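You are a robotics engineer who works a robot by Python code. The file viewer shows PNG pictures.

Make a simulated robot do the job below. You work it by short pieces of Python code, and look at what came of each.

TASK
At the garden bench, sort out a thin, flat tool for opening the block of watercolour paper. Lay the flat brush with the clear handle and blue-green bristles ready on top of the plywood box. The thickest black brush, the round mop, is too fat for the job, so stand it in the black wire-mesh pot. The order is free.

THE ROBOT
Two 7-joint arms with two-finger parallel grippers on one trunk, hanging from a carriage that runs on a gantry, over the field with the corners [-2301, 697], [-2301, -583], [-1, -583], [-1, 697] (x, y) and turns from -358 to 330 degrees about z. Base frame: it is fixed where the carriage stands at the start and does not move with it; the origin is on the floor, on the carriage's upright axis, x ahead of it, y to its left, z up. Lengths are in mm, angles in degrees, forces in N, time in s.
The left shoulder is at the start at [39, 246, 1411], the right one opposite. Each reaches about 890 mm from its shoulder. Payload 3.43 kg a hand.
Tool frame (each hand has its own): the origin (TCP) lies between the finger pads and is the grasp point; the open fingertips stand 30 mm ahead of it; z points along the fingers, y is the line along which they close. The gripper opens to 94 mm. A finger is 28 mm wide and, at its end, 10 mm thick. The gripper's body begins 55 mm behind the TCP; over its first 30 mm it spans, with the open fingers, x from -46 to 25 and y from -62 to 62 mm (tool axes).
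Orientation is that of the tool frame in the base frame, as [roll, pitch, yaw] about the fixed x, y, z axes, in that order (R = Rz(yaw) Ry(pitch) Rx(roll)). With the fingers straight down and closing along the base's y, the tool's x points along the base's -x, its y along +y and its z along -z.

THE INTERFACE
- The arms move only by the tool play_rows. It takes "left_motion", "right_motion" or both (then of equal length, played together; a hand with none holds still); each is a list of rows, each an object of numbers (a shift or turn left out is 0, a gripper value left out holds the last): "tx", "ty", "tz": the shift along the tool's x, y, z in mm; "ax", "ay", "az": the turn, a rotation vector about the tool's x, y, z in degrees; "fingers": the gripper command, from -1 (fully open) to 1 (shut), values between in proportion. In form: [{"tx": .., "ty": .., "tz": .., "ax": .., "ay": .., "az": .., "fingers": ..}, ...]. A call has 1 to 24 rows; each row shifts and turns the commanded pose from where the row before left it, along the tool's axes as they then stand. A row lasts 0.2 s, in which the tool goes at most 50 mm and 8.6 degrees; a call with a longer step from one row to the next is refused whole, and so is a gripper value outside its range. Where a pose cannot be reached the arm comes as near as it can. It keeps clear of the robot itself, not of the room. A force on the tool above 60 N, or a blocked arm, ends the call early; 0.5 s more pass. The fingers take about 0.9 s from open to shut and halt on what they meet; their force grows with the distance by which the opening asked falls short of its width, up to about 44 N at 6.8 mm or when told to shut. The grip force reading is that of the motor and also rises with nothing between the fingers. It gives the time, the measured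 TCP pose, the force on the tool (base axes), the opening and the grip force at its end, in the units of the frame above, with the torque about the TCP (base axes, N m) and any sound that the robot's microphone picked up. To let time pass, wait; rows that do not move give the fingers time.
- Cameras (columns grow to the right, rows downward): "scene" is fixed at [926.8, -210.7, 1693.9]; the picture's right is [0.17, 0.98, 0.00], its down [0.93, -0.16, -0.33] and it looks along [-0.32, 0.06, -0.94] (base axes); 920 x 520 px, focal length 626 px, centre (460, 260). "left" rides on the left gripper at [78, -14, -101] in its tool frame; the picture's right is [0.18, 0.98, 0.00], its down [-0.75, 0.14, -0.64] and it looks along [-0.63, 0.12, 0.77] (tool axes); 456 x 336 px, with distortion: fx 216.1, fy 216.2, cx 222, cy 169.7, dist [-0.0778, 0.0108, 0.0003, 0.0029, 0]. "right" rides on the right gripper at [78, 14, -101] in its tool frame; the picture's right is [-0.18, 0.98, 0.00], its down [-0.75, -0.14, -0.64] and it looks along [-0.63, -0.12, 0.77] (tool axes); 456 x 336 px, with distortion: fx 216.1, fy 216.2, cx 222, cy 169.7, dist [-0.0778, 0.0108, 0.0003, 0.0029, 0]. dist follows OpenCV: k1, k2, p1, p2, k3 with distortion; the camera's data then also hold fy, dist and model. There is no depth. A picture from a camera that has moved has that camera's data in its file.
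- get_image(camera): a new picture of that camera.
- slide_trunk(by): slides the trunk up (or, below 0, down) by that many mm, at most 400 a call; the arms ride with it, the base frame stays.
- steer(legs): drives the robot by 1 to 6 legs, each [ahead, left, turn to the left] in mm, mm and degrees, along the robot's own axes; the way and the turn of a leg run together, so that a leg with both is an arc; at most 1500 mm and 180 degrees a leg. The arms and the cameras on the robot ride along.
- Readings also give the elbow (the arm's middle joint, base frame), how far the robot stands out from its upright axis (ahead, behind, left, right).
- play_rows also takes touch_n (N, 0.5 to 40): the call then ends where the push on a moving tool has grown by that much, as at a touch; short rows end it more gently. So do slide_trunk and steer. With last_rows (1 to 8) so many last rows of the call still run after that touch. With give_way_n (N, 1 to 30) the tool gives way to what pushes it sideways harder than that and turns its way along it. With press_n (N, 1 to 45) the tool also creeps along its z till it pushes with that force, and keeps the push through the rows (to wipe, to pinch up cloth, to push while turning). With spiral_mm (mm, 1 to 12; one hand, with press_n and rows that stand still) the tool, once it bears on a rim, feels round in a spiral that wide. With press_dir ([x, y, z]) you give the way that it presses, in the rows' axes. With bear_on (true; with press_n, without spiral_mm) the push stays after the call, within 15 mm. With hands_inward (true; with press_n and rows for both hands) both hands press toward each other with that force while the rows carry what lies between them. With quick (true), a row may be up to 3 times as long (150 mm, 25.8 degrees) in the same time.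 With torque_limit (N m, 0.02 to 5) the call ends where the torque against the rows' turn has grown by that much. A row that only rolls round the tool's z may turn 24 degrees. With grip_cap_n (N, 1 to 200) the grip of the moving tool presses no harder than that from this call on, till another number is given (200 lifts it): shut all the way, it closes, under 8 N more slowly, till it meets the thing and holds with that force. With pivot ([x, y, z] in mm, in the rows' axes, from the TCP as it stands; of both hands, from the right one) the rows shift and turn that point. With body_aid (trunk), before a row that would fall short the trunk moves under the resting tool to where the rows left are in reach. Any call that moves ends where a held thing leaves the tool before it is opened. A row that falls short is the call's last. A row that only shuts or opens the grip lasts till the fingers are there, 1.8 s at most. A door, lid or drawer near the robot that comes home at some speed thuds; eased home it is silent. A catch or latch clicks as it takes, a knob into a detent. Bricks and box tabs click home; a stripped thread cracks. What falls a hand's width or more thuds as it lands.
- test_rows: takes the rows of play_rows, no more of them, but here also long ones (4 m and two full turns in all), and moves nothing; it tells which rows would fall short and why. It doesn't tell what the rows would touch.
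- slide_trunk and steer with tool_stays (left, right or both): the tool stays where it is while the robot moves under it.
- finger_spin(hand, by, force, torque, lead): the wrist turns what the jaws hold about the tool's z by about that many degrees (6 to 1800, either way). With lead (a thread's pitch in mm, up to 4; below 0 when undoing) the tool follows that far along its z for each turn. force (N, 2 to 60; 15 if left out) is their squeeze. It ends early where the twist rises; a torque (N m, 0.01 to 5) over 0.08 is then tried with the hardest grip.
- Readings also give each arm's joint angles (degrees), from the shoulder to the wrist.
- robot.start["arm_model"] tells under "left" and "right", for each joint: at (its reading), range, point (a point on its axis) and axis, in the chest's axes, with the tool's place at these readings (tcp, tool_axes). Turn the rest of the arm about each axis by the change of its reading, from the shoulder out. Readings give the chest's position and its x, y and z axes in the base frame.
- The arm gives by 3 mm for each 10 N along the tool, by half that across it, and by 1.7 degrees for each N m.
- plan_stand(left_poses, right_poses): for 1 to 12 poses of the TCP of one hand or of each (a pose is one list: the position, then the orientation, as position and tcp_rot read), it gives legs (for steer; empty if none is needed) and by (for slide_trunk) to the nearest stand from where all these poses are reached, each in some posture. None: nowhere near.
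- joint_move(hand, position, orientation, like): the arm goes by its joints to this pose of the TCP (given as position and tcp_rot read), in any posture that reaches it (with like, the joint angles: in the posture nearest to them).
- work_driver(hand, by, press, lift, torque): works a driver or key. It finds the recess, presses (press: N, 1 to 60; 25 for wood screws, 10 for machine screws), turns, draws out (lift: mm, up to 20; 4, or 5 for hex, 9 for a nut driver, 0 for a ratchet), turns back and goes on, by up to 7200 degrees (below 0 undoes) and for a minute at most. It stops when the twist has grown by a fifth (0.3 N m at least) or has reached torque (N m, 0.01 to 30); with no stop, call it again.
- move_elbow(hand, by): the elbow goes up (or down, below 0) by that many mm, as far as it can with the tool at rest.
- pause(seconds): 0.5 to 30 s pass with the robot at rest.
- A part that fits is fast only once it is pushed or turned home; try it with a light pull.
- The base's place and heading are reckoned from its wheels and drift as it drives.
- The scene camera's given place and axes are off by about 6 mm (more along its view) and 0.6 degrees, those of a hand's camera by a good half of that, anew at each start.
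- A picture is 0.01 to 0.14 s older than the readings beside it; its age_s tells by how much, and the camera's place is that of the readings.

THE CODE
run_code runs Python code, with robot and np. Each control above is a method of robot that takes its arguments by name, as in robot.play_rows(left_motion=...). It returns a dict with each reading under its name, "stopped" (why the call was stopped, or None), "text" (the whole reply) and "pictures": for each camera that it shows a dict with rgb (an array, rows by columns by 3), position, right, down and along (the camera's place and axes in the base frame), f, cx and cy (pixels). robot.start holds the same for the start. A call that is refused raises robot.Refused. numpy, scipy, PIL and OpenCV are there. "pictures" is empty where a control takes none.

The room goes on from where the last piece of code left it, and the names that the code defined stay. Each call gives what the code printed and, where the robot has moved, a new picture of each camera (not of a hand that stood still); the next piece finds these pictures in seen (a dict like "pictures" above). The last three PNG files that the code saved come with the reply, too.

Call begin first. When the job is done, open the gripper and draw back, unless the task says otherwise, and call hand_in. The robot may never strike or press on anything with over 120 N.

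Request:
begin()

```text
The code runs in /workdir/runs/start0.
time: 0.0
left_position: [540.3, 373.7, 923.6]
left_tcp_rot: [180.0, 0.0, -180.0]
left_ft_force: [-0.6, -0.3, 0.8]
left_ft_torque: [0.0, 0.0, 0.0]
left_finger_gap: 94.1
left_grip_force: 0.0
left_joint angles: [21.4, 5.2, 15.5, 73.7, -9.7, -95.7, -6.7]
left_elbow: [192.6, 286.9, 1110.6]
right_position: [385.9, -463.5, 855.0]
right_tcp_rot: [180.0, 0.0, 180.0]
right_ft_force: [0.2, 0.2, -0.8]
right_ft_torque: [0.0, -0.02, -0.05]
right_finger_gap: 94.1
right_grip_force: 0.1
right_joint angles: [12.5, 52.9, -26.6, 77.9, -70.9, -32.9, 85.2]
right_elbow: [115.2, -507.3, 1209.9]
trunk travel left (down, up): [-564.0, 217.0]
robot x, y, heading: [-2.6, 0.8, 0.1]
stands out: [587.0, 94.0, 436.0, 586.0]
chest position: [-0.2, -0.0, 1412.3]
chest axes: [[1.0, 0.0, 0.0], [0.0, 1.0, 0.0], [0.0, 0.0, 1.0]]
at 0 s; pictures: scene, right, left
```

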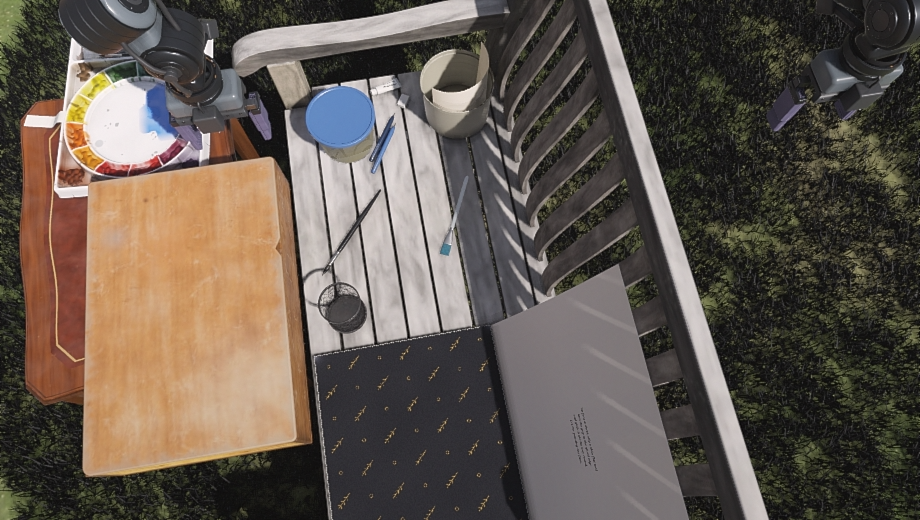

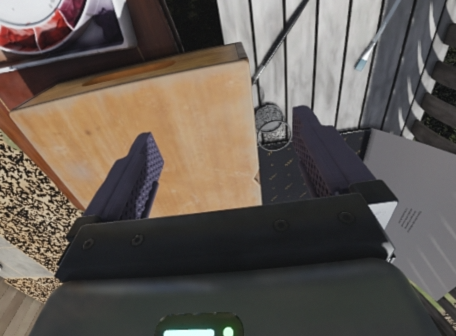

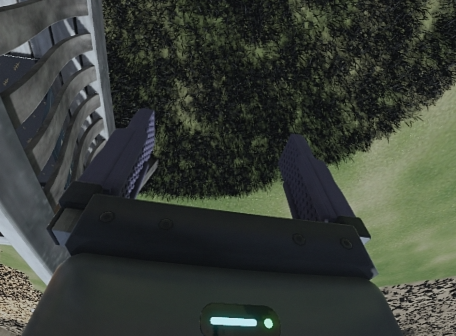

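```python
import numpy as np, cv2
from PIL import Image
s=robot.start
for k,v in s.items():
    if k not in('pictures','text'): print(k, v)
for k,v in s['pictures'].items():
    print(k,{a:b for a,b in v.items() if a!='rgb'})
im=s['pictures']['scene']['rgb']
Image.fromarray(im[40:360,260:560]).resize((1200,1280),Image.LANCZOS).save('a.png')
Image.fromarray(s['pictures']['right']['rgb']).resize((1368,1008),Image.LANCZOS).save('b.png')
```

```text
stopped None
time 0.0
left_position [540.3, 373.7, 923.6]
left_tcp_rot [180.0, 0.0, -180.0]
left_ft_force [-0.6, -0.3, 0.8]
left_ft_torque [0.0, 0.0, 0.0]
left_finger_gap 94.1
left_grip_force 0.0
left_joint angles [21.4, 5.2, 15.5, 73.7, -9.7, -95.7, -6.7]
left_elbow [192.6, 286.9, 1110.6]
right_position [385.9, -463.5, 855.0]
right_tcp_rot [180.0, 0.0, 180.0]
right_ft_force [0.2, 0.2, -0.8]
right_ft_torque [0.0, -0.02, -0.05]
right_finger_gap 94.1
right_grip_force 0.1
right_joint angles [12.5, 52.9, -26.6, 77.9, -70.9, -32.9, 85.2]
right_elbow [115.2, -507.3, 1209.9]
trunk travel left (down, up) [-564.0, 217.0]
robot x, y, heading [-2.6, 0.8, 0.1]
stands out [587.0, 94.0, 436.0, 586.0]
chest position [-0.2, -0.0, 1412.3]
chest axes [[1.0, 0.0, 0.0], [0.0, 1.0, 0.0], [0.0, 0.0, 1.0]]
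arm_model {'left': {'at': [21.37, 5.17, 15.52, 73.66, -9.66, -95.68, -6.69], 'range': [[-66.0, 170.0], [-23.0, 147.0], [-147.0, 147.0], [2.0, 144.0], [-84.0, 84.0], [-115.0, 115.0], [-172.0, 172.0]], 'point': [[40.0, 173.2, 0.0], [40.0, 246.2, 0.0], [76.9, 255.3, -94.3], [190.7, 285.1, -302.5], [464.0, 365.0, -306.1], [541.3, 374.0, -298.3], [541.3, 374.0, -353.3]], 'axis': [[0.0, -1.0, 0.0], [0.9313, 0.0, 0.3643], [-0.3628, -0.0901, 0.9275], [0.2808, -0.9596, 0.0166], [-0.0982, -0.0115, 0.9951], [0.1165, -0.9932, 0.0], [0.0, 0.0, 1.0]], 'slides': [False, False, False, False, False, False, False], 'tcp': [541.3, 374.0, -488.3], 'tool_axes': [[-1.0, -0.0001, 0.0], [-0.0001, 1.0, 0.0], [0.0, 0.0, -1.0]]}, 'right': {'at': [12.49, 52.9, -26.62, 77.92, -70.91, -32.9, 85.19], 'range': [[-66.0, 170.0], [-23.0, 147.0], [-147.0, 147.0], [2.0, 144.0], [-84.0, 84.0], [-115.0, 115.0], [-172.0, 172.0]], 'point': [[40.0, -173.2, 0.0], [40.0, -246.2, 0.0], [53.3, -327.3, -59.8], [113.9, -508.0, -204.4], [382.4, -506.6, -299.3], [385.9, -464.3, -364.9], [385.9, -464.3, -419.9]], 'axis': [[0.0, -1.0, 0.0], [-0.9763, 0.0, -0.2163], [0.1305, -0.7976, -0.5889], [0.2832, -0.5392, 0.7931], [-0.0713, -0.8365, -0.5433], [0.9964, -0.0844, -0.0008], [-0.0007, 0.0001, -1.0]], 'slides': [False, False, False, False, False, False, False], 'tcp': [385.8, -464.2, -554.9], 'tool_axes': [[-1.0, 0.0005, 0.0007], [0.0005, 1.0, 0.0001], [-0.0007, 0.0001, -1.0]]}}
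scene {'position': array([ 926.8, -210.7, 1693.9]), 'right': array([0.1733, 0.9849, 0.    ]), 'down': array([ 0.9306, -0.1637, -0.3274]), 'along': array([-0.3225,  0.0567, -0.9449]), 'f': 626.4, 'cx': 460.0, 'cy': 260.0, 'age_s': 0.034}
right {'position': array([ 307.1, -449.5,  957.3]), 'right': array([1.848e-01, 9.828e-01, 5.000e-04]), 'down': array([ 0.7555, -0.1423,  0.6395]), 'along': array([ 0.6286, -0.1178, -0.7688]), 'f': 216.1, 'cx': 222.0, 'cy': 169.7, 'fy': 216.2, 'dist': array([-0.0778,  0.0108,  0.0003,  0.0029,  0.    ]), 'model': 'radial', 'age_s': 0.046}
left {'position': array([ 462.4,  360.1, 1023.7]), 'right': array([-0.1845,  0.9828, -0.0013]), 'down': array([0.7542, 0.1424, 0.641 ]), 'along': array([ 0.6302,  0.1174, -0.7675]), 'f': 216.1, 'cx': 222.0, 'cy': 169.7, 'fy': 216.2, 'dist': array([-0.0778,  0.0108,  0.0003,  0.0029,  0.    ]), 'model': 'radial', 'age_s': 0.041}
at 0 s; pictures: a.png, b.png
```

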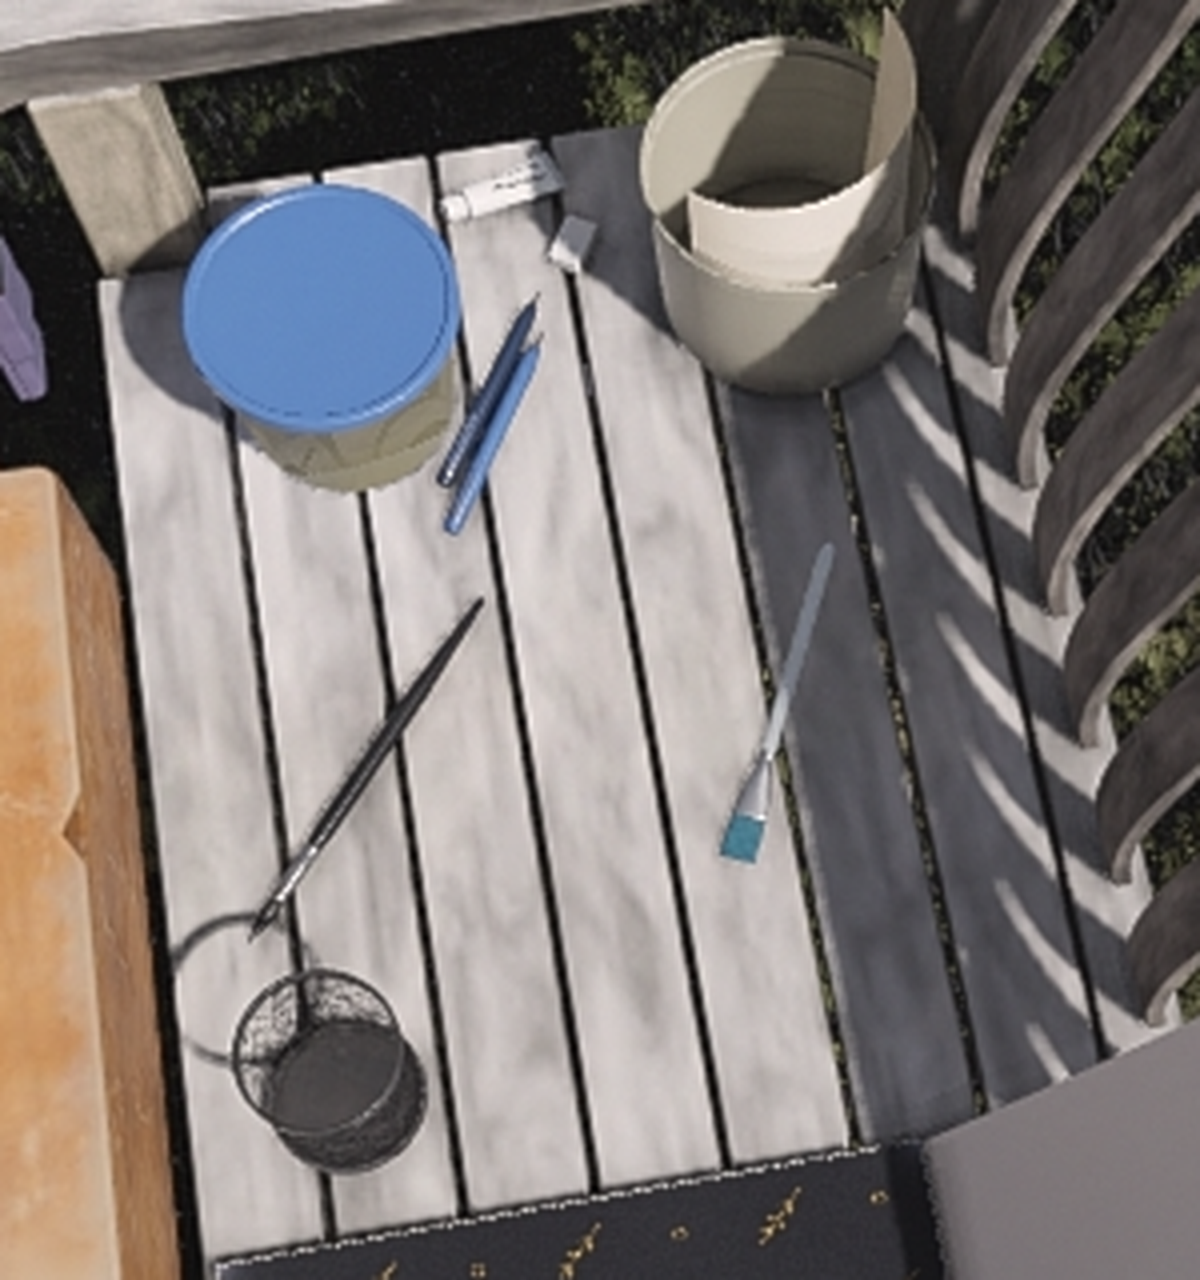

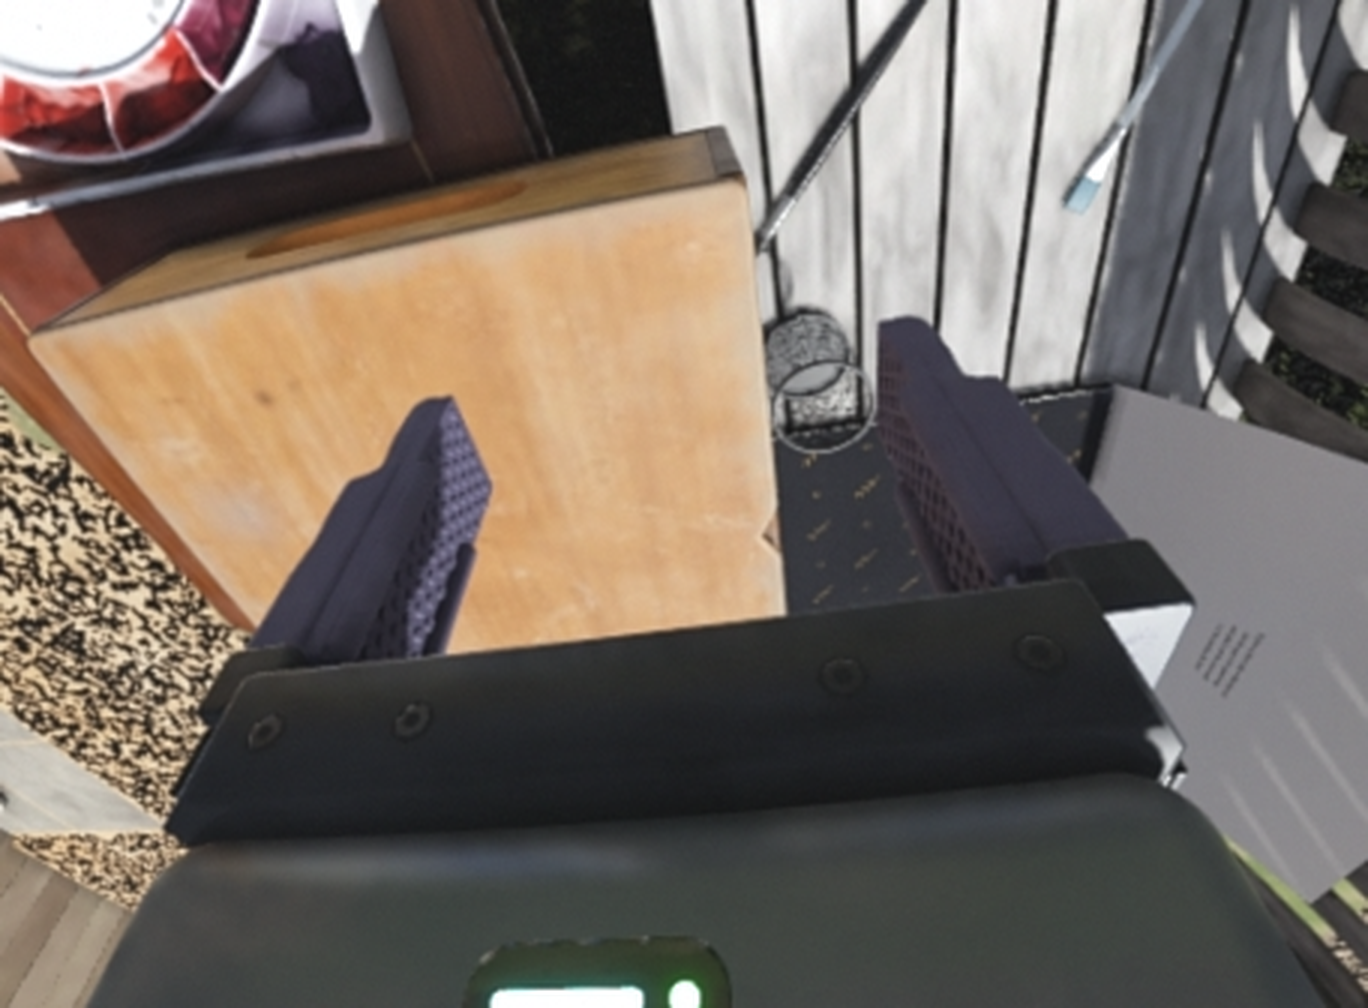

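```python
from scipy.spatial.transform import Rotation as Rot
def ray(c,u,v):
    if 'dist' in c:
        K=np.array([[c['f'],0,c['cx']],[0,c.get('fy',c['f']),c['cy']],[0,0,1.]])
        p=cv2.undistortPointsIter(np.array([[[u,v]]],float),K,np.array(c['dist'],float),None,None,(3,100,1e-9))[0,0]
    else:
        p=np.array([(u-c['cx'])/c['f'],(v-c['cy'])/c['f']])
    d=p[0]*np.array(c['right'])+p[1]*np.array(c['down'])+np.array(c['along'])
    return np.array(c['position'],float),d/np.linalg.norm(d)
def onz(c,u,v,z):
    o,d=ray(c,u,v); return o+d*(z-o[2])/d[2]
def tri(*obs):
    A=np.zeros((3,3));b=np.zeros(3);rs=[ray(*o) for o in obs]
    for o,d in rs:
        M=np.eye(3)-np.outer(d,d);A+=M;b+=M@o
    p=np.linalg.solve(A,b)
    return p.round(1),[round(float(np.linalg.norm(np.cross(p-o,d))),1) for o,d in rs]
def proj(c,P):
    P=np.atleast_2d(np.array(P,float))-np.array(c['position'])
    X=np.stack([P@np.array(c['right']),P@np.array(c['down']),P@np.array(c['along'])],1)
    K=np.array([[c['f'],0,c['cx']],[0,c.get('fy',c['f']),c['cy']],[0,0,1.]])
    return cv2.projectPoints(X,np.zeros(3),np.zeros(3),K,np.array(c.get('dist',np.zeros(5)),float))[0][:,0]
S0=s['pictures']['scene'];R0=s['pictures']['right']
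def A(u,v): return (S0,260+u/4,40+v/4)
def B(u,v): return (R0,u/3,v/3)
print('flat bristle end',tri(A(738,860),B(1075,210)))
print('flat ferrule end',tri(A(746,818),B(1092,180)))
print('pot rim centre',tri(A(318,1053),B(823,405)))
print('pot base centre',tri(A(348,1095),B(805,350)))
print('box corner near',tri((S0,273,158),B(745,178)))
print('box corner near2',tri((S0,89,183),B(30,338)))
print('box notch',tri((S0,276,248),B(765,535)))
print('book corner',tri(A(925,1140),B(1115,388)))
Image.fromarray(S0['rgb'][0:220,0:300]).resize((1200,880),Image.LANCZOS).save('a.png')
```

```text
flat bristle end (array([ 487.3, -167.7,  451.8]), [1.7, 1.7])
flat ferrule end (array([ 465.9, -159.9,  454.2]), [1.9, 1.9])
pot rim centre (array([ 576.3, -381.4,  533.1]), [2.2, 2.2])
pot base centre (array([ 574.3, -381. ,  445.4]), [3.1, 3.1])
box corner near (array([ 360. , -435.6,  733.9]), [2.0, 2.0])
box corner near2 (array([ 355.7, -745. ,  721.2]), [10.6, 10.6])
box notch (array([ 522.6, -444.3,  725.3]), [3.2, 3.2])
book corner (array([ 653. , -100.4,  453.5]), [2.7, 2.7])
at 0 s; pictures: a.png
```

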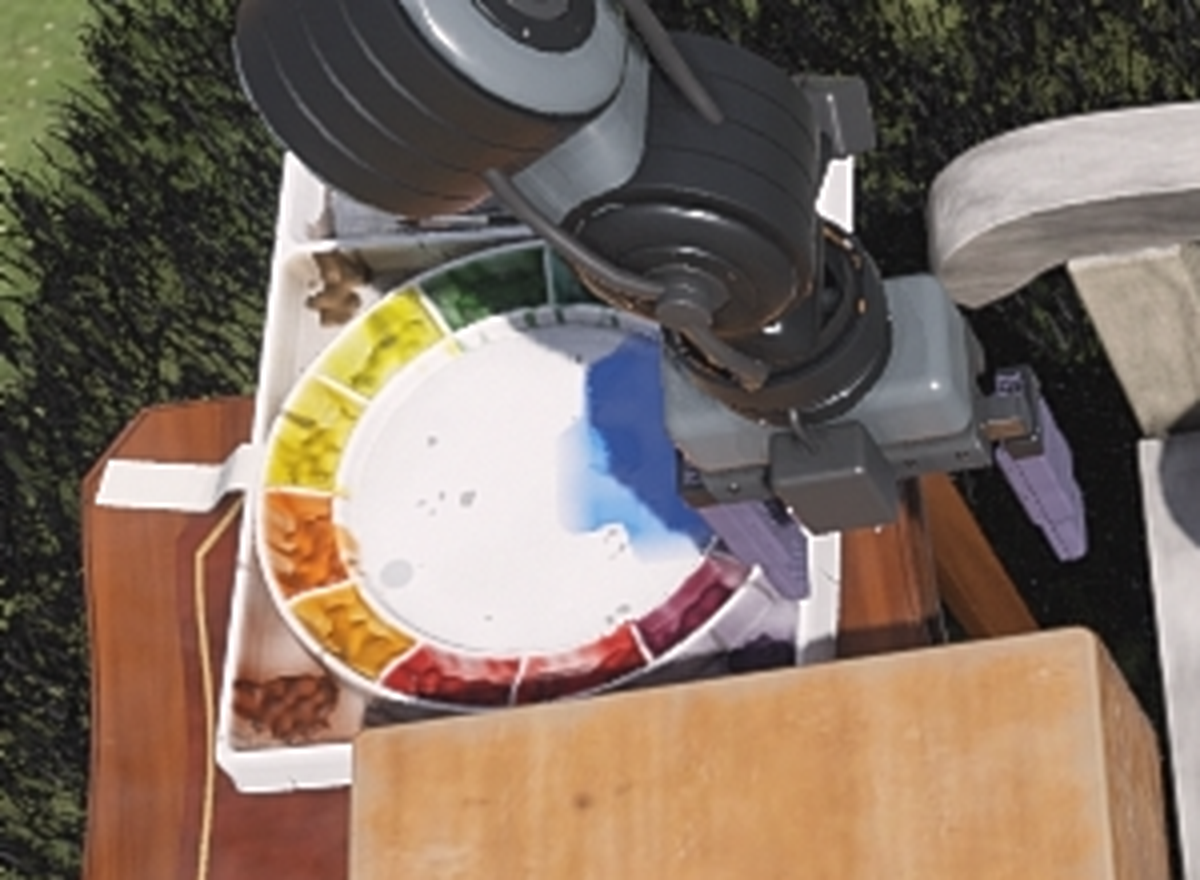

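```python
for n,a,z in [('mop tip',A(252,938),452),('mop ferrule0',A(275,903),452),('mop ferrule1',A(315,850),452),('mop butt',A(482,600),452),('flat butt',A(829,546),452),('flat ferr1',A(768,758),452),('flat tip',A(738,860),452),
  ('pencil end',A(452,530),452),('pencil end2',A(443,483),452),('tub base',A(350,490),448),('pot rimL',A(234,1053),533),('pot rimR',A(402,1053),533),('pot rim top',A(318,968),533),('pot rim bot',A(318,1140),533),
  ('seat edge',A(100,282),448),('seat edge',A(200,1260),448),('slat base',A(1000,365),448),('slat base',A(1120,880),448),('book',A(218,1265),465),('cup base',A(800,392),448),('blue lid',A(322,308),570)]:
    print(n,onz(*a,z).round(1))
for u,v in [(273,158),(89,183),(83,474),(298,441)]:
    print('box',onz(S0,u,v,728).round(1))
for z in (800,850,900,950):
  print(z,[onz(S0,u,v,z).round(0) for u,v in [(590,0),(760,520),(578,0),(735,520)]])
for z in (620,660,700):
  print(z,[onz(S0,u,v,z).round(0) for u,v in [(235,60),(500,15)]])
L0=s['pictures']['left']
Image.fromarray(L0['rgb']).resize((1368,1008),Image.LANCZOS).save('b.png')
```

```text
mop tip [ 485.  -422.6  452. ]
mop ferrule0 [ 467.9 -408.8  452. ]
mop ferrule1 [ 442.2 -384.9  452. ]
mop butt [ 313.6 -279.1  452. ]
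flat butt [314.2 -86.8 452. ]
flat ferr1 [ 432.1 -141.1  452. ]
flat tip [ 486.3 -166.4  452. ]
pencil end [ 268.6 -289.7  452. ]
pencil end2 [ 238.9 -290.9  452. ]
tub base [ 232.1 -342.7  448. ]
pot rimL [ 570.  -423.2  533. ]
pot rimR [ 583.9 -343.9  533. ]
pot rim top [ 534.5 -378.8  533. ]
pot rim bot [ 619.3 -388.3  533. ]
seat edge [  74.4 -468.6  448. ]
seat edge [ 647.6 -466.2  448. ]
slat base [217.1  29.2 448. ]
slat base [530.8  29.9 448. ]
book [ 655.4 -454.2  465. ]
cup base [214.5 -85.4 448. ]
blue lid [ 193.2 -331.9  570. ]
box [ 357.2 -438.9  728. ]
box [ 350.7 -751.5  728. ]
box [ 827.3 -751.8  728. ]
box [ 835.3 -438.6  728. ]
800 [array([183., 153., 800.]), array([1048.,  170.,  800.]), array([180., 132., 800.]), array([1042.,  138.,  800.])]
850 [array([225., 133., 850.]), array([1041.,  149.,  850.]), array([222., 113., 850.]), array([1036.,  118.,  850.])]
900 [array([267., 112., 900.]), array([1035.,  128.,  900.]), array([263.,  94., 900.]), array([1030.,   99.,  900.])]
950 [array([308.,  92., 950.]), array([1028.,  106.,  950.]), array([305.,  75., 950.]), array([1023.,   79.,  950.])]
620 [array([  55., -524.,  620.]), array([ 39.,  31., 620.])]
660 [array([  88., -512.,  660.]), array([ 72.,  22., 660.])]
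700 [array([ 120., -500.,  700.]), array([105.,  13., 700.])]
at 0 s; pictures: b.png
```

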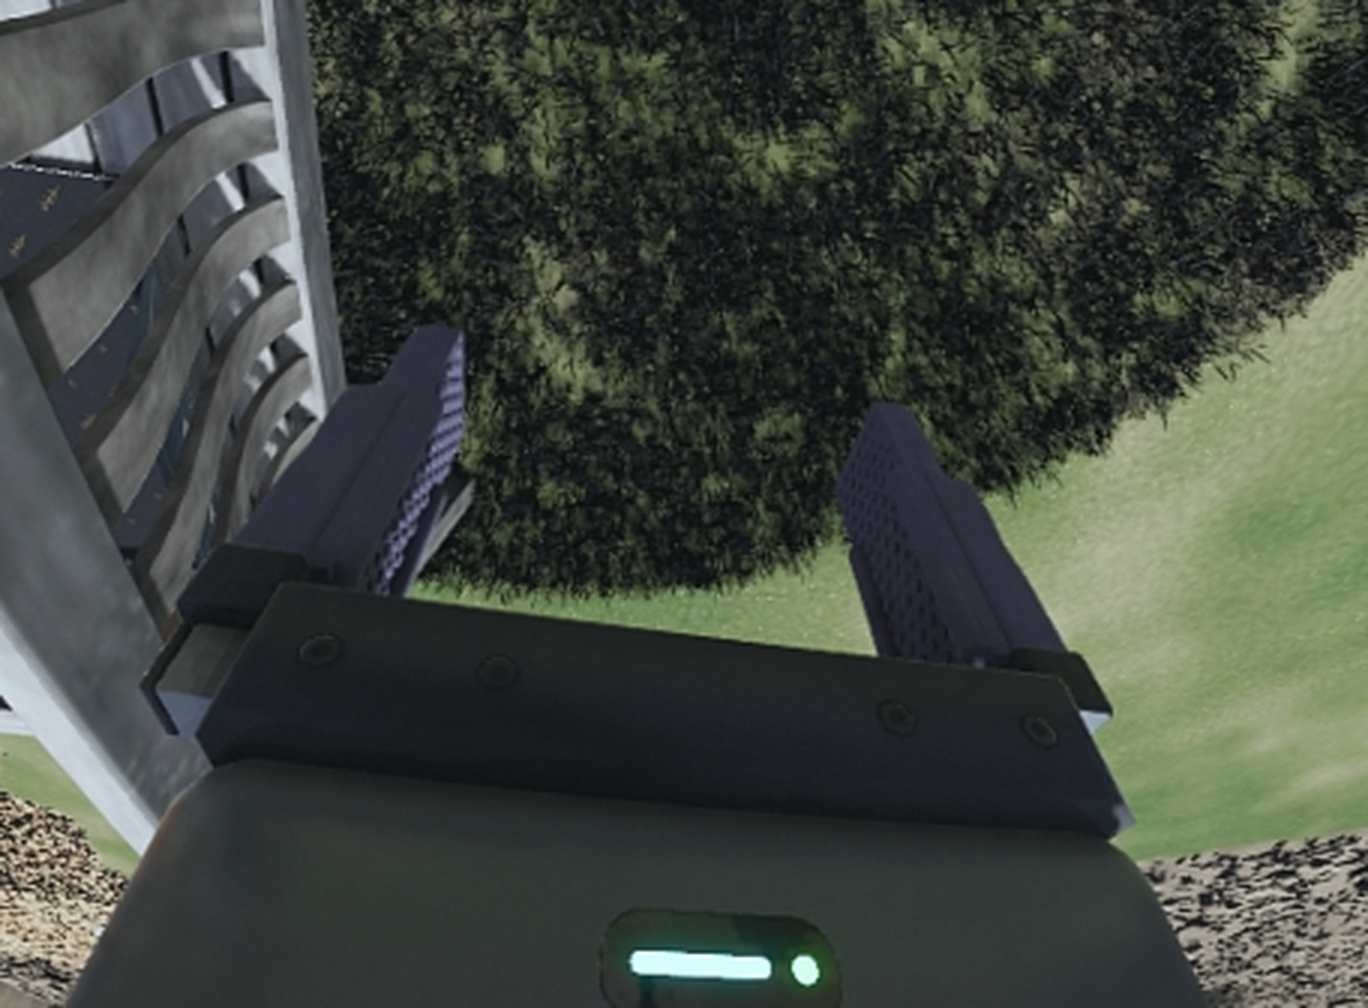

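```python
from scipy.spatial.transform import Slerp
st=dict(s)
def upd(r):
    global st
    for k,v in r.items():
        if k!='pictures': st[k]=v
    return r
def pose(h='right'):
    return np.array(st[h+'_position'],float),Rot.from_euler('xyz',st[h+'_tcp_rot'],degrees=True)
def rows_to(p1,R1=None,h='right',step=35,astep=7,fingers=None,start=None,nmin=1):
    p0,R0_=pose(h) if start is None else start
    p1=np.array(p1,float)
    if R1 is None: R1=R0_
    rv=(R0_.inv()*R1).as_rotvec(degrees=True)
    n=max(nmin,int(np.ceil(np.linalg.norm(p1-p0)/step)),int(np.ceil(np.linalg.norm(rv)/astep)))
    rows=[];R=R0_
    for i in range(n):
        t=R.inv().apply((p1-p0)/n);a=rv/n
        row=dict(tx=float(t[0]),ty=float(t[1]),tz=float(t[2]),ax=float(a[0]),ay=float(a[1]),az=float(a[2]))
        if fingers is not None: row['fingers']=float(fingers)
        rows.append(row);R=R*Rot.from_rotvec(a,degrees=True)
    return rows
def show(h='right'):
    print('t',st['time'],'stop',st['stopped'],'pos',st[h+'_position'],'rot',st[h+'_tcp_rot'],'F',st[h+'_ft_force'],'gap',st[h+'_finger_gap'],'grip',st[h+'_grip_force'],'\n  q',st[h+'_joint angles'],'elbow',st[h+'_elbow'],'chest',st['chest position'])
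def go(p1,R1=None,h='right',step=35,astep=7,fingers=None,nmin=1,**kw):
    rows=rows_to(p1,R1,h,step,astep,fingers,nmin=nmin)
    for i in range(0,len(rows),24):
        r=upd(robot.play_rows(**{h+'_motion':rows[i:i+24]},**kw))
        if r['stopped']: break
    show(h)
    extra=[l for l in r['text'].split('\n') if not any(l.startswith(k) for k in ('time','left_','right_','trunk','robot x','stands','chest'))]
    if extra: print(extra)
    return r
def down(yaw):
    # fingers down; tool x points along heading yaw (deg)
    x=np.array([np.cos(np.radians(yaw)),np.sin(np.radians(yaw)),0]);z=np.array([0,0,-1.])
    return Rot.from_matrix(np.stack([x,np.cross(z,x),z],1))
def pic(cam):
    return robot.get_image(camera=cam)['pictures'][cam]
def crop(c,u0,v0,u1,v1,k,name,marks=()):
    im=np.array(Image.fromarray(c['rgb'][v0:v1,u0:u1]).resize(((u1-u0)*k,(v1-v0)*k),Image.BICUBIC))
    for P in marks:
        u,v=proj(c,P)[0]
        cv2.circle(im,(int((u-u0+.5)*k),int((v-v0+.5)*k)),4,(255,0,0),1)
    Image.fromarray(im).save(name)
r=go([380,-230,855])
```

```text
t 1.9 stop None pos [378.0, -228.0, 854.3] rot [-179.7, 0.0, 179.8] F [0.0, 0.4, 0.1] gap 94.1 grip 0.1 
  q [28.3, 39.3, -56.0, 91.4, -75.9, -43.5, 122.2] elbow [185.6, -439.4, 1174.5] chest [-0.3, -0.1, 1412.3]
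["right joints allow a turn about the tool's z of: [50.0, -330.0]"]
at 2 s; pictures: scene, right
```

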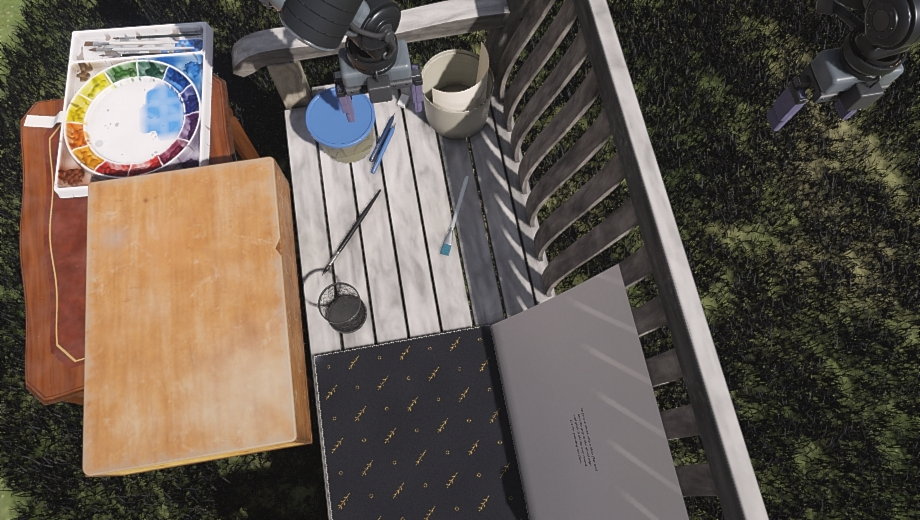

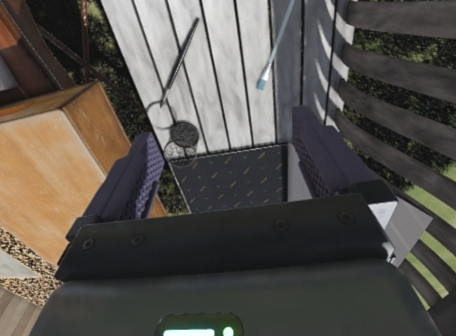

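```python
S1=seen['scene'];R1=seen['right']
crop(S1,60,10,230,80,8,'a.png')
crop(R1,0,0,330,200,4,'b.png')
crop(S1,300,170,480,340,7,'c.png')
```

```text
at 2 s; pictures: a.png, b.png, c.png
```

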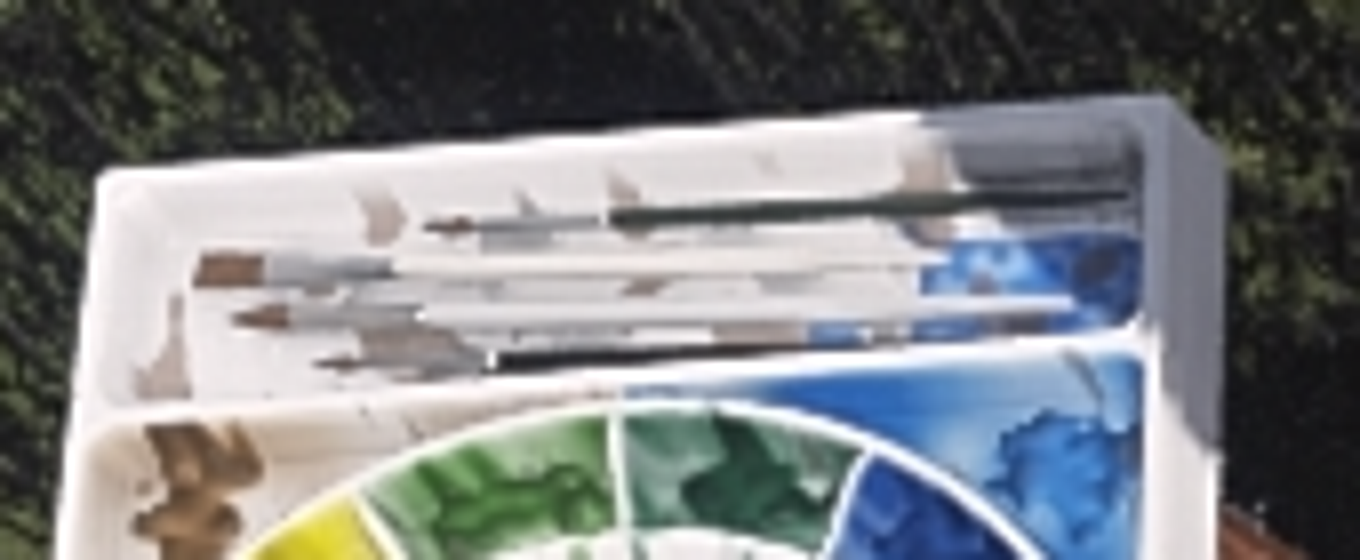

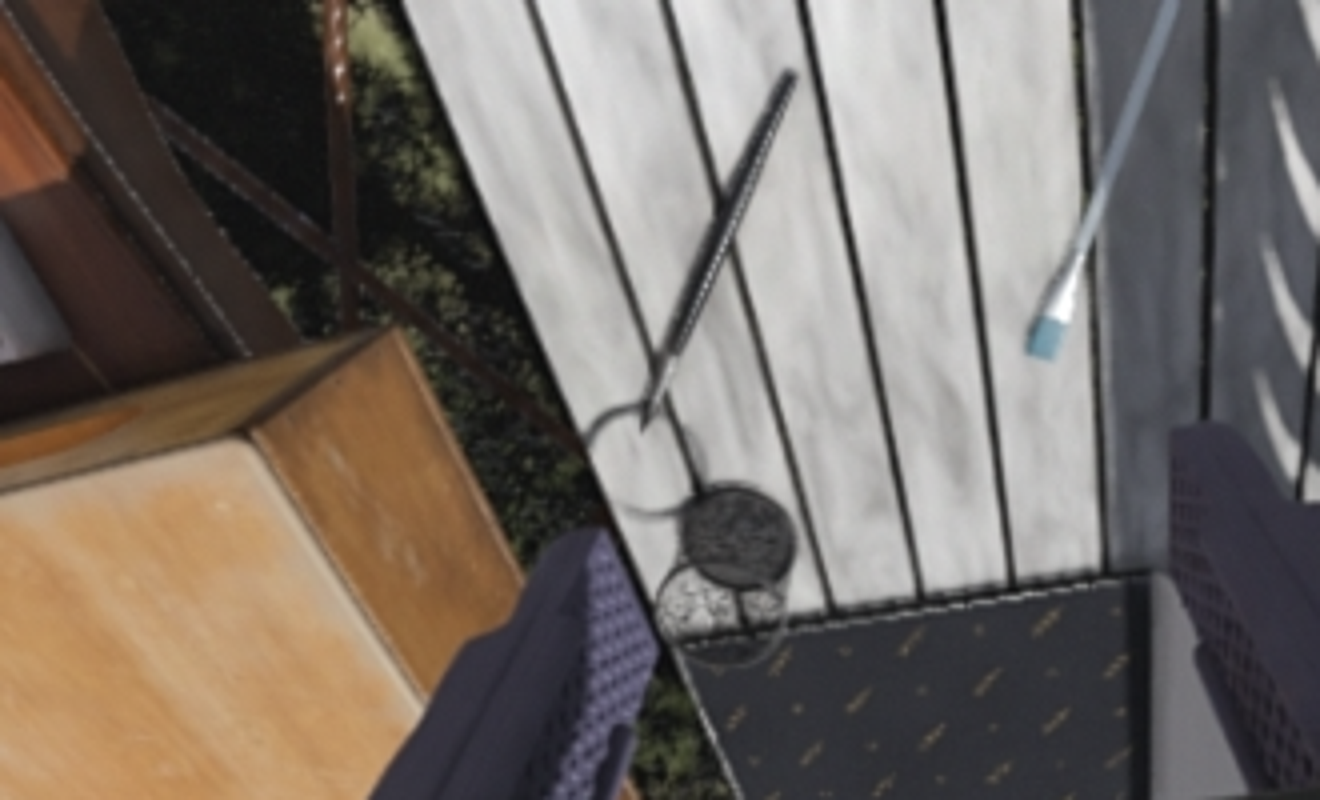

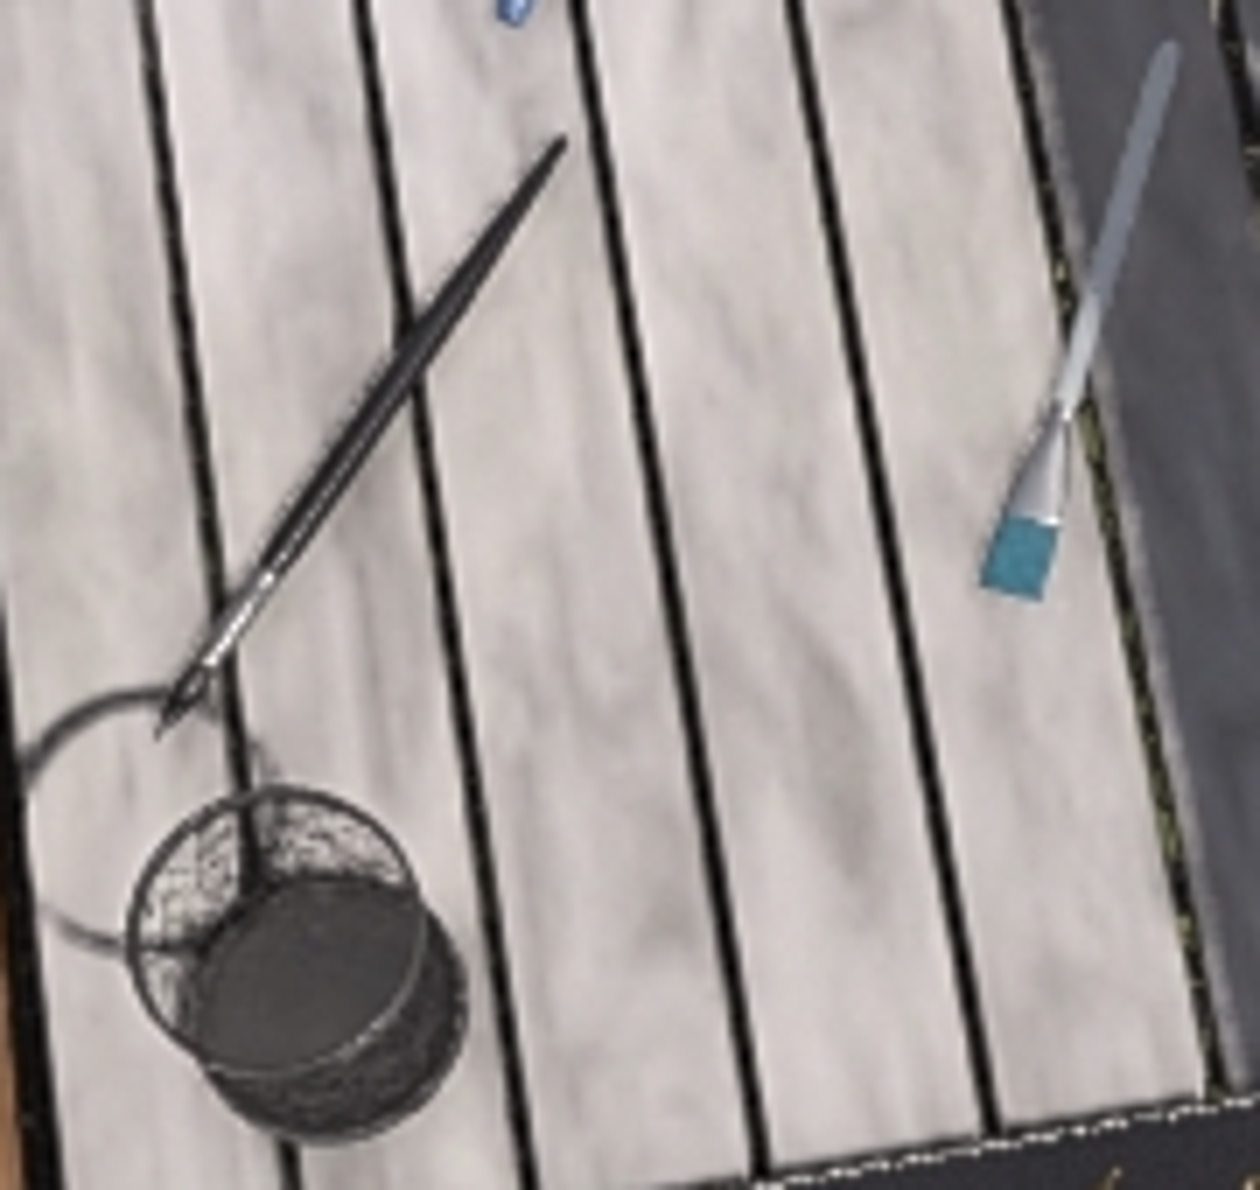

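```python
def C(u,v): return (S1,300+u/7-.5,170+v/7-.5)
def B1(u,v): return (R1,u/4-.5,v/4-.5)
print('mop butt',tri(C(565,137),B1(793,70)))
print('mop tip',tri(C(158,738),B1(642,432)))
print('mop ferr',tri(C(270,577),B1(672,355)))
print('flat tip',tri(C(1010,594),B1(1042,358)))
print('flat ferr',tri(C(1034,518),B1(1053,318)))
print('pot rim',tri(C(275,932),B1(720,612),B(823,405)))
print('pot base',tri(C(325,1008),B1(738,537)))
print('box top corner',tri((S1,273,157),B1(245,433),B(745,178)))
print('box bottom corner',tri((S1,289,181),B1(398,327),B(722,127)))
AM=s['arm_model']
def fk(q,h='right'):
    m=AM[h];R=Rot.identity();t=np.zeros(3);pts=[]
    for i in range(7):
        p=np.array(m['point'][i]);a=np.array(m['axis'][i]);a=a/np.linalg.norm(a)
        pts.append(R.apply(p)+t)
        Ri=Rot.from_rotvec(a*(q[i]-m['at'][i]),degrees=True)
        t=t+R.apply(p-Ri.apply(p));R=R*Ri
    return R.apply(m['tcp'])+t,R*Rot.from_matrix(np.array(m['tool_axes']).T),np.array(pts)
p,R,pts=fk(st['right_joint angles']);print(p+st['chest position'],R.as_euler('xyz',degrees=True),pts+st['chest position'])
```

```text
mop butt (array([ 321.1, -273.6,  470.3]), [4.8, 4.8])
mop tip (array([ 488.1, -417.7,  451.8]), [7.1, 7.1])
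mop ferr (array([ 444.6, -379.9,  457.1]), [5.7, 5.7])
flat tip (array([ 487. , -165.8,  459.4]), [2.1, 2.1])
flat ferr (array([ 464.9, -156.4,  460.4]), [0.4, 0.4])
pot rim (array([ 576.7, -379.4,  532.2]), [5.6, 5.4, 0.6])
pot base (array([ 575.9, -380.6,  445.8]), [5.5, 5.5])
box top corner (array([ 360.2, -432.9,  724.4]), [8.4, 8.1, 1.3])
box bottom corner (array([ 359.5, -431. ,  627.5]), [8.4, 9.9, 3.1])
[ 377.61160375 -229.79509327  855.91613563] [-1.79732736e+02 -5.19879231e-02  1.79914615e+02] [[  39.7        -173.3        1412.3       ]
 [  39.7        -246.3        1412.3       ]
 [  77.01637147 -310.72096281 1343.10774631]
 [ 187.14777101 -440.89053303 1175.29544693]
 [ 406.42933111 -274.28733657 1102.77515786]
 [ 377.75666779 -229.01429291 1045.91453972]
 [ 377.74045252 -229.25203279  990.91505593]]
at 2 s; pictures: none, as the robot has not moved
```

```python
from scipy.optimize import least_squares
rng_=np.array(AM['right']['range'])
def ik(p,R,cx,cy,hd,cz,q0=None,w=0.02):
    Rc=Rot.from_euler('z',hd,degrees=True);c=np.array([cx,cy,cz])
    pc=Rc.inv().apply(np.array(p)-c);Rr=Rc.inv()*R
    mid=rng_.mean(1);half=(rng_[:,1]-rng_[:,0])/2
    def f(q):
        a,b,_=fk(q)
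        return np.r_[a-pc,(b.inv()*Rr).as_rotvec(degrees=True)*3,((q-mid)/half)**3*2]
    q0=np.array(st['right_joint angles']) if q0 is None else q0
    o=least_squares(f,np.clip(q0,rng_[:,0]+1,rng_[:,1]-1),bounds=(rng_[:,0],rng_[:,1]),max_nfev=40)
    pts=Rc.apply(fk(o.x)[2])+c
    return o.x,np.linalg.norm(o.fun[:6]),pts
def level(psi,tilt=0,roll=0):
    return down(psi)*Rot.from_euler('y',90-tilt,degrees=True)*Rot.from_euler('z',roll,degrees=True)
print(level(-40).as_matrix().round(2))
poses={'flat':([410,-130,475],down(155)),'place':([520,-560,760],down(155)),'mopA':([390,-338,475],down(140)),'mopB':([430,-230,475],down(-40)),
 'ins':(np.array([576,-380,578])-25*level(-40).apply([0,0,1]),level(-40)),'insHi':(np.array([576,-380,690])-25*level(-40).apply([0,0,1]),level(-40))}
for stand in [(0,0,0,1130),(0,-150,45,1180),(0,-200,60,1180),(0,-100,45,1150)]:
    print(stand)
    for k,(p,R) in poses.items():
        q0=np.array([20,30,-20,60,-30,-30,0 if k in('mopB','ins','insHi') else 100.])
        q,e,pts=ik(p,R,*stand,q0=q0)
        print('  ',k,q.round(0),round(e,1),'elb',pts[3].round(0),'j5',pts[4].round(0),'j6',pts[5].round(0))
```

```text
[[ 0.   -0.64  0.77]
 [-0.   -0.77 -0.64]
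 [ 1.   -0.   -0.  ]]
(0, 0, 0, 1130)
   flat [ 12.  10. -29.  67. -41. -67.  91.] 0.0 elb [ 136. -291.  807.] j5 [ 380. -196.  695.] j6 [ 410. -130.  665.]
   place [  89.   57. -111.   58.  -70.   11.  119.] 0.0 elb [ 250. -514. 1114.] j5 [ 519. -545. 1027.] j6 [ 520. -560.  950.]
   mopA [  6.  27. -15.  69. -54. -55. 102.] 0.0 elb [ 102. -392.  829.] j5 [ 360. -395.  709.] j6 [ 390. -338.  665.]
   mopB [ 18.  21. -33.  63. -53. -55. -64.] 0.0 elb [ 165. -354.  832.] j5 [ 414. -292.  710.] j6 [ 430. -230.  665.]
   ins [  34.   13. -117.   24.   58.  -68.  -82.] 0.0 elb [ 218. -294.  844.] j5 [ 343. -278.  588.] j6 [ 411. -242.  578.]
   insHi [  65.   29. -124.   75.  -48. -100.    8.] 0.0 elb [ 314. -386.  984.] j5 [ 429. -243.  766.] j6 [ 411. -242.  690.]
(0, -150, 45, 1180)
   flat [ -8.  21. -17.  76. -34. -57. 120.] 0.0 elb [ 273. -389.  860.] j5 [ 416. -195.  707.] j6 [ 410. -130.  665.]
   place [-66.  45.  61.  97. -81. -18. 125.] 0.0 elb [ 246. -616. 1075.] j5 [ 524. -584. 1024.] j6 [ 520. -560.  950.]
   mopA [-33.  38.  -9.  85. -32. -38. 137.] 0.1 elb [ 260. -525.  935.] j5 [ 395. -386.  727.] j6 [ 390. -338.  665.]
   mopB [  3.  49. -53.  80. -36. -33. -10.] 0.0 elb [ 393. -444.  940.] j5 [ 457. -263.  731.] j6 [ 430. -230.  665.]
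   ins [  18.   39.  -86.   57.  -26. -108.    4.] 0.0 elb [ 401. -365.  912.] j5 [ 433. -253.  652.] j6 [ 411. -242.  578.]
   insHi [  28.   61. -100.   93.   -0. -115.  -20.] 18.1 elb [ 462. -435. 1010.] j5 [ 431. -293.  765.] j6 [ 416. -251.  701.]
(0, -200, 60, 1180)
   flat [-16.  21.  -7.  80. -34. -56. 127.] 0.0 elb [ 307. -400.  867.] j5 [ 423. -193.  709.] j6 [ 410. -130.  665.]
   place [  29.  121. -119.  109.   -3.    7.  160.] 0.0 elb [ 455. -515. 1304.] j5 [ 513. -553. 1027.] j6 [ 520. -560.  950.]
   mopA [-41.  43. -15.  89. -23. -33. 154.] 0.0 elb [ 354. -525.  968.] j5 [ 407. -377.  731.] j6 [ 390. -338.  665.]
   mopB [ -1.  56. -60.  85. -27. -29.   7.] 0.0 elb [ 470. -411.  969.] j5 [ 462. -251.  733.] j6 [ 430. -230.  665.]
   ins [   4.   44.  -73.   63.   -7. -111.   -9.] 0.0 elb [ 431. -371.  916.] j5 [ 425. -268.  650.] j6 [ 411. -242.  578.]
   insHi [  -5.   66.  -66.   98.    0. -115.  -17.] 28.6 elb [ 490. -438. 1014.] j5 [ 439. -298.  771.] j6 [ 419. -256.  709.]
(0, -100, 45, 1150)
   flat [-15.  29. -14.  86. -44. -55. 131.] 0.1 elb [ 280. -390.  852.] j5 [ 427. -192.  709.] j6 [ 410. -130.  665.]
   place [-66.  41.  69.  93. -84. -18. 116.] 9.4 elb [ 227. -568. 1044.] j5 [ 511. -585. 1019.] j6 [ 513. -560.  944.]
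   mopA [-40.  51. -14.  91. -29. -30. 148.] 0.1 elb [ 300. -511.  961.] j5 [ 402. -376.  732.] j6 [ 390. -338.  665.]
   mopB [ -2.  59. -53.  89. -34. -30.  -7.] 0.0 elb [ 405. -433.  951.] j5 [ 457. -259.  732.] j6 [ 430. -230.  665.]
   ins [  16.   49.  -88.   69.  -19. -109.    0.] 0.0 elb [ 418. -365.  915.] j5 [ 431. -258.  652.] j6 [ 411. -242.  578.]
   insHi [  29.   69. -103.  100.   -0. -115.  -17.] 13.2 elb [ 466. -415. 1017.] j5 [ 431. -287.  765.] j6 [ 414. -248.  700.]
at 2 s; pictures: none, as the robot has not moved
```

```python
def insp(z,psi,tilt): 
    R=level(psi,tilt); return (np.array([576,-380,z])-25*R.apply([0,0,1]),R)
poses={'flat':([410,-130,475],down(155)),'place':([520,-560,760],down(155)),'mopA':([390,-338,475],down(140)),'mopB':([430,-230,475],down(-40)),
 'ins':insp(578,-30,10),'insHi':insp(690,-30,10),'ins25':insp(578,-30,25),'insHi25':insp(690,-30,25)}
for stand in [(-130,-100,45,1100),(-100,-130,45,1130),(-80,-130,35,1120)]:
    print(stand)
    for k,(p,R) in poses.items():
        q0=np.array([0,40,-40,70,-30,-30,0 if k[:3]=='ins' or k=='mopB' else 120.])
        q,e,pts=ik(p,R,*stand,q0=q0)
        print('  ',k,q.round(0),round(e,1),'elb',pts[3].round(0),'j5',pts[4].round(0),'j6',pts[5].round(0))
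```

```text
(-130, -100, 45, 1100)
   flat [ -2.  28.   2.  75. -63. -58. 128.] 0.0 elb [ 200. -342.  800.] j5 [ 425. -195.  706.] j6 [ 410. -130.  665.]
   place [-66.  66.  68.  67. -84.  -9. 114.] 9.9 elb [ 230. -542. 1043.] j5 [ 512. -573. 1021.] j6 [ 515. -561.  943.]
   mopA [-27.  33.  24.  81. -61. -45. 127.] 0.1 elb [ 136. -455.  839.] j5 [ 387. -393.  721.] j6 [ 390. -338.  665.]
   mopB [  3.  59. -37.  78. -51. -24. -14.] 0.0 elb [ 295. -420.  911.] j5 [ 449. -256.  736.] j6 [ 430. -230.  665.]
   ins [  28.   61. -108.   72.   52.  -85.  -65.] 0.0 elb [ 329. -388.  927.] j5 [ 357. -335.  649.] j6 [ 393. -274.  615.]
   insHi [  50.   78. -104.   98.  -50.  -94.   14.] 0.0 elb [ 353. -425. 1029.] j5 [ 418. -268.  801.] j6 [ 393. -274.  727.]
   ins25 [ -0.  70. -62.  86.  32. -72. -65.] 0.0 elb [ 301. -455.  958.] j5 [ 366. -337.  708.] j6 [ 407. -283.  669.]
   insHi25 [  7.  90. -59. 107. -19. -78. -21.] 0.0 elb [ 325. -472. 1075.] j5 [ 407. -314.  853.] j6 [ 407. -283.  781.]
(-100, -130, 45, 1130)
   flat [ -1.  26.  -6.  73. -54. -58. 126.] 0.0 elb [ 223. -361.  823.] j5 [ 423. -195.  707.] j6 [ 410. -130.  665.]
   place [-66.  62.  65.  78. -84. -10. 121.] 0.1 elb [ 239. -580. 1061.] j5 [ 521. -574. 1027.] j6 [ 520. -560.  950.]
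   mopA [-28.  33.  14.  82. -53. -43. 130.] 0.1 elb [ 164. -485.  869.] j5 [ 390. -392.  722.] j6 [ 390. -338.  665.]
   mopB [  7.  55. -46.  77. -47. -26. -11.] 0.0 elb [ 325. -429.  923.] j5 [ 451. -257.  735.] j6 [ 430. -230.  665.]
   ins [  37.   56. -107.   73.  -32.  -91.    9.] 0.0 elb [ 375. -377.  953.] j5 [ 412. -271.  691.] j6 [ 393. -274.  615.]
   insHi [  35.   74.  -91.   98.  -40. -100.    4.] 0.0 elb [ 376. -450. 1027.] j5 [ 418. -283.  801.] j6 [ 393. -274.  727.]
   ins25 [  8.  64. -75.  83.  41. -76. -69.] 0.0 elb [ 331. -459.  958.] j5 [ 367. -341.  701.] j6 [ 407. -283.  669.]
   insHi25 [ 12.  84. -73. 107.  19. -84. -52.] 0.0 elb [ 354. -495. 1065.] j5 [ 388. -342.  828.] j6 [ 407. -283.  781.]
(-80, -130, 35, 1120)
   flat [  5.  19. -11.  72. -52. -65. 118.] 0.1 elb [ 202. -360.  801.] j5 [ 414. -201.  698.] j6 [ 410. -130.  665.]
   place [-55.  73.  52.  82. -84.  -9. 128.] 0.0 elb [ 242. -609. 1061.] j5 [ 523. -572. 1027.] j6 [ 520. -560.  950.]
   mopA [-18.  26.  13.  83. -57. -55. 122.] 0.1 elb [ 131. -475.  825.] j5 [ 381. -401.  710.] j6 [ 390. -338.  665.]
   mopB [ 21.  49. -57.  76. -52. -30. -12.] 0.0 elb [ 315. -445.  900.] j5 [ 454. -261.  733.] j6 [ 430. -230.  665.]
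   ins [  46.   47. -113.   72.  -43.  -93.   13.] 0.0 elb [ 368. -397.  938.] j5 [ 416. -267.  689.] j6 [ 393. -274.  615.]
   insHi [  49.   65. -101.   98.  -43. -102.    0.] 0.0 elb [ 365. -479. 1004.] j5 [ 418. -288.  800.] j6 [ 393. -274.  727.]
   ins25 [ 26.  58. -91.  83.  47. -77. -80.] 0.0 elb [ 322. -480.  935.] j5 [ 361. -343.  689.] j6 [ 407. -282.  669.]
   insHi25 [ 46.  74. -91. 106. -37. -87. -13.] 0.0 elb [ 348. -518. 1033.] j5 [ 423. -312.  851.] j6 [ 407. -283.  781.]
at 2 s; pictures: none, as the robot has not moved
```

```python
r=go([400,-280,880],down(-60),astep=8)
r=upd(robot.steer(legs=[[0,0,45]],tool_stays='right'));print(r['text'])
```

```text
t 5.7 stop None pos [401.2, -282.1, 880.6] rot [179.9, 0.2, -60.0] F [-0.4, 0.5, -0.1] gap 94.1 grip 0.1 
  q [42.3, 48.5, -71.2, 92.8, -70.8, -30.1, 3.7] elbow [212.7, -478.0, 1235.2] chest [-0.3, -0.0, 1412.3]
["right joints allow a turn about the tool's z of: [170.0, -190.0]"]
time: 12.3
left_position: [116.4, 648.0, 922.3]
left_tcp_rot: [180.0, -0.1, -134.9]
left_ft_force: [0.4, 0.3, 0.9]
left_ft_torque: [0.01, 0.02, 0.03]
left_finger_gap: 94.1
left_grip_force: 0.0
left_joint angles: [21.4, 5.2, 15.5, 73.7, -9.7, -95.7, -6.7]
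left_elbow: [-68.6, 334.9, 1108.5]
right_position: [402.4, -279.6, 881.8]
right_tcp_rot: [-179.9, 0.2, -59.5]
right_ft_force: [0.1, 0.2, -0.1]
right_ft_torque: [-0.01, 0.04, 0.0]
right_finger_gap: 94.1
right_grip_force: 0.0
right_joint angles: [4.5, 96.0, -85.0, 117.3, -9.8, -20.7, 18.9]
right_elbow: [444.7, -383.2, 1417.0]
trunk travel left (down, up): [-564.0, 217.0]
robot x, y, heading: [-3.3, 2.1, 45.1]
stands out: [587.0, 94.0, 436.0, 652.0]
chest position: [-0.3, 0.1, 1412.3]
chest axes: [[0.7052, 0.709, 0.0], [-0.709, 0.7052, 0.0001], [0.0001, -0.0001, 1.0]]
at 12 s; pictures: scene, right, left
```

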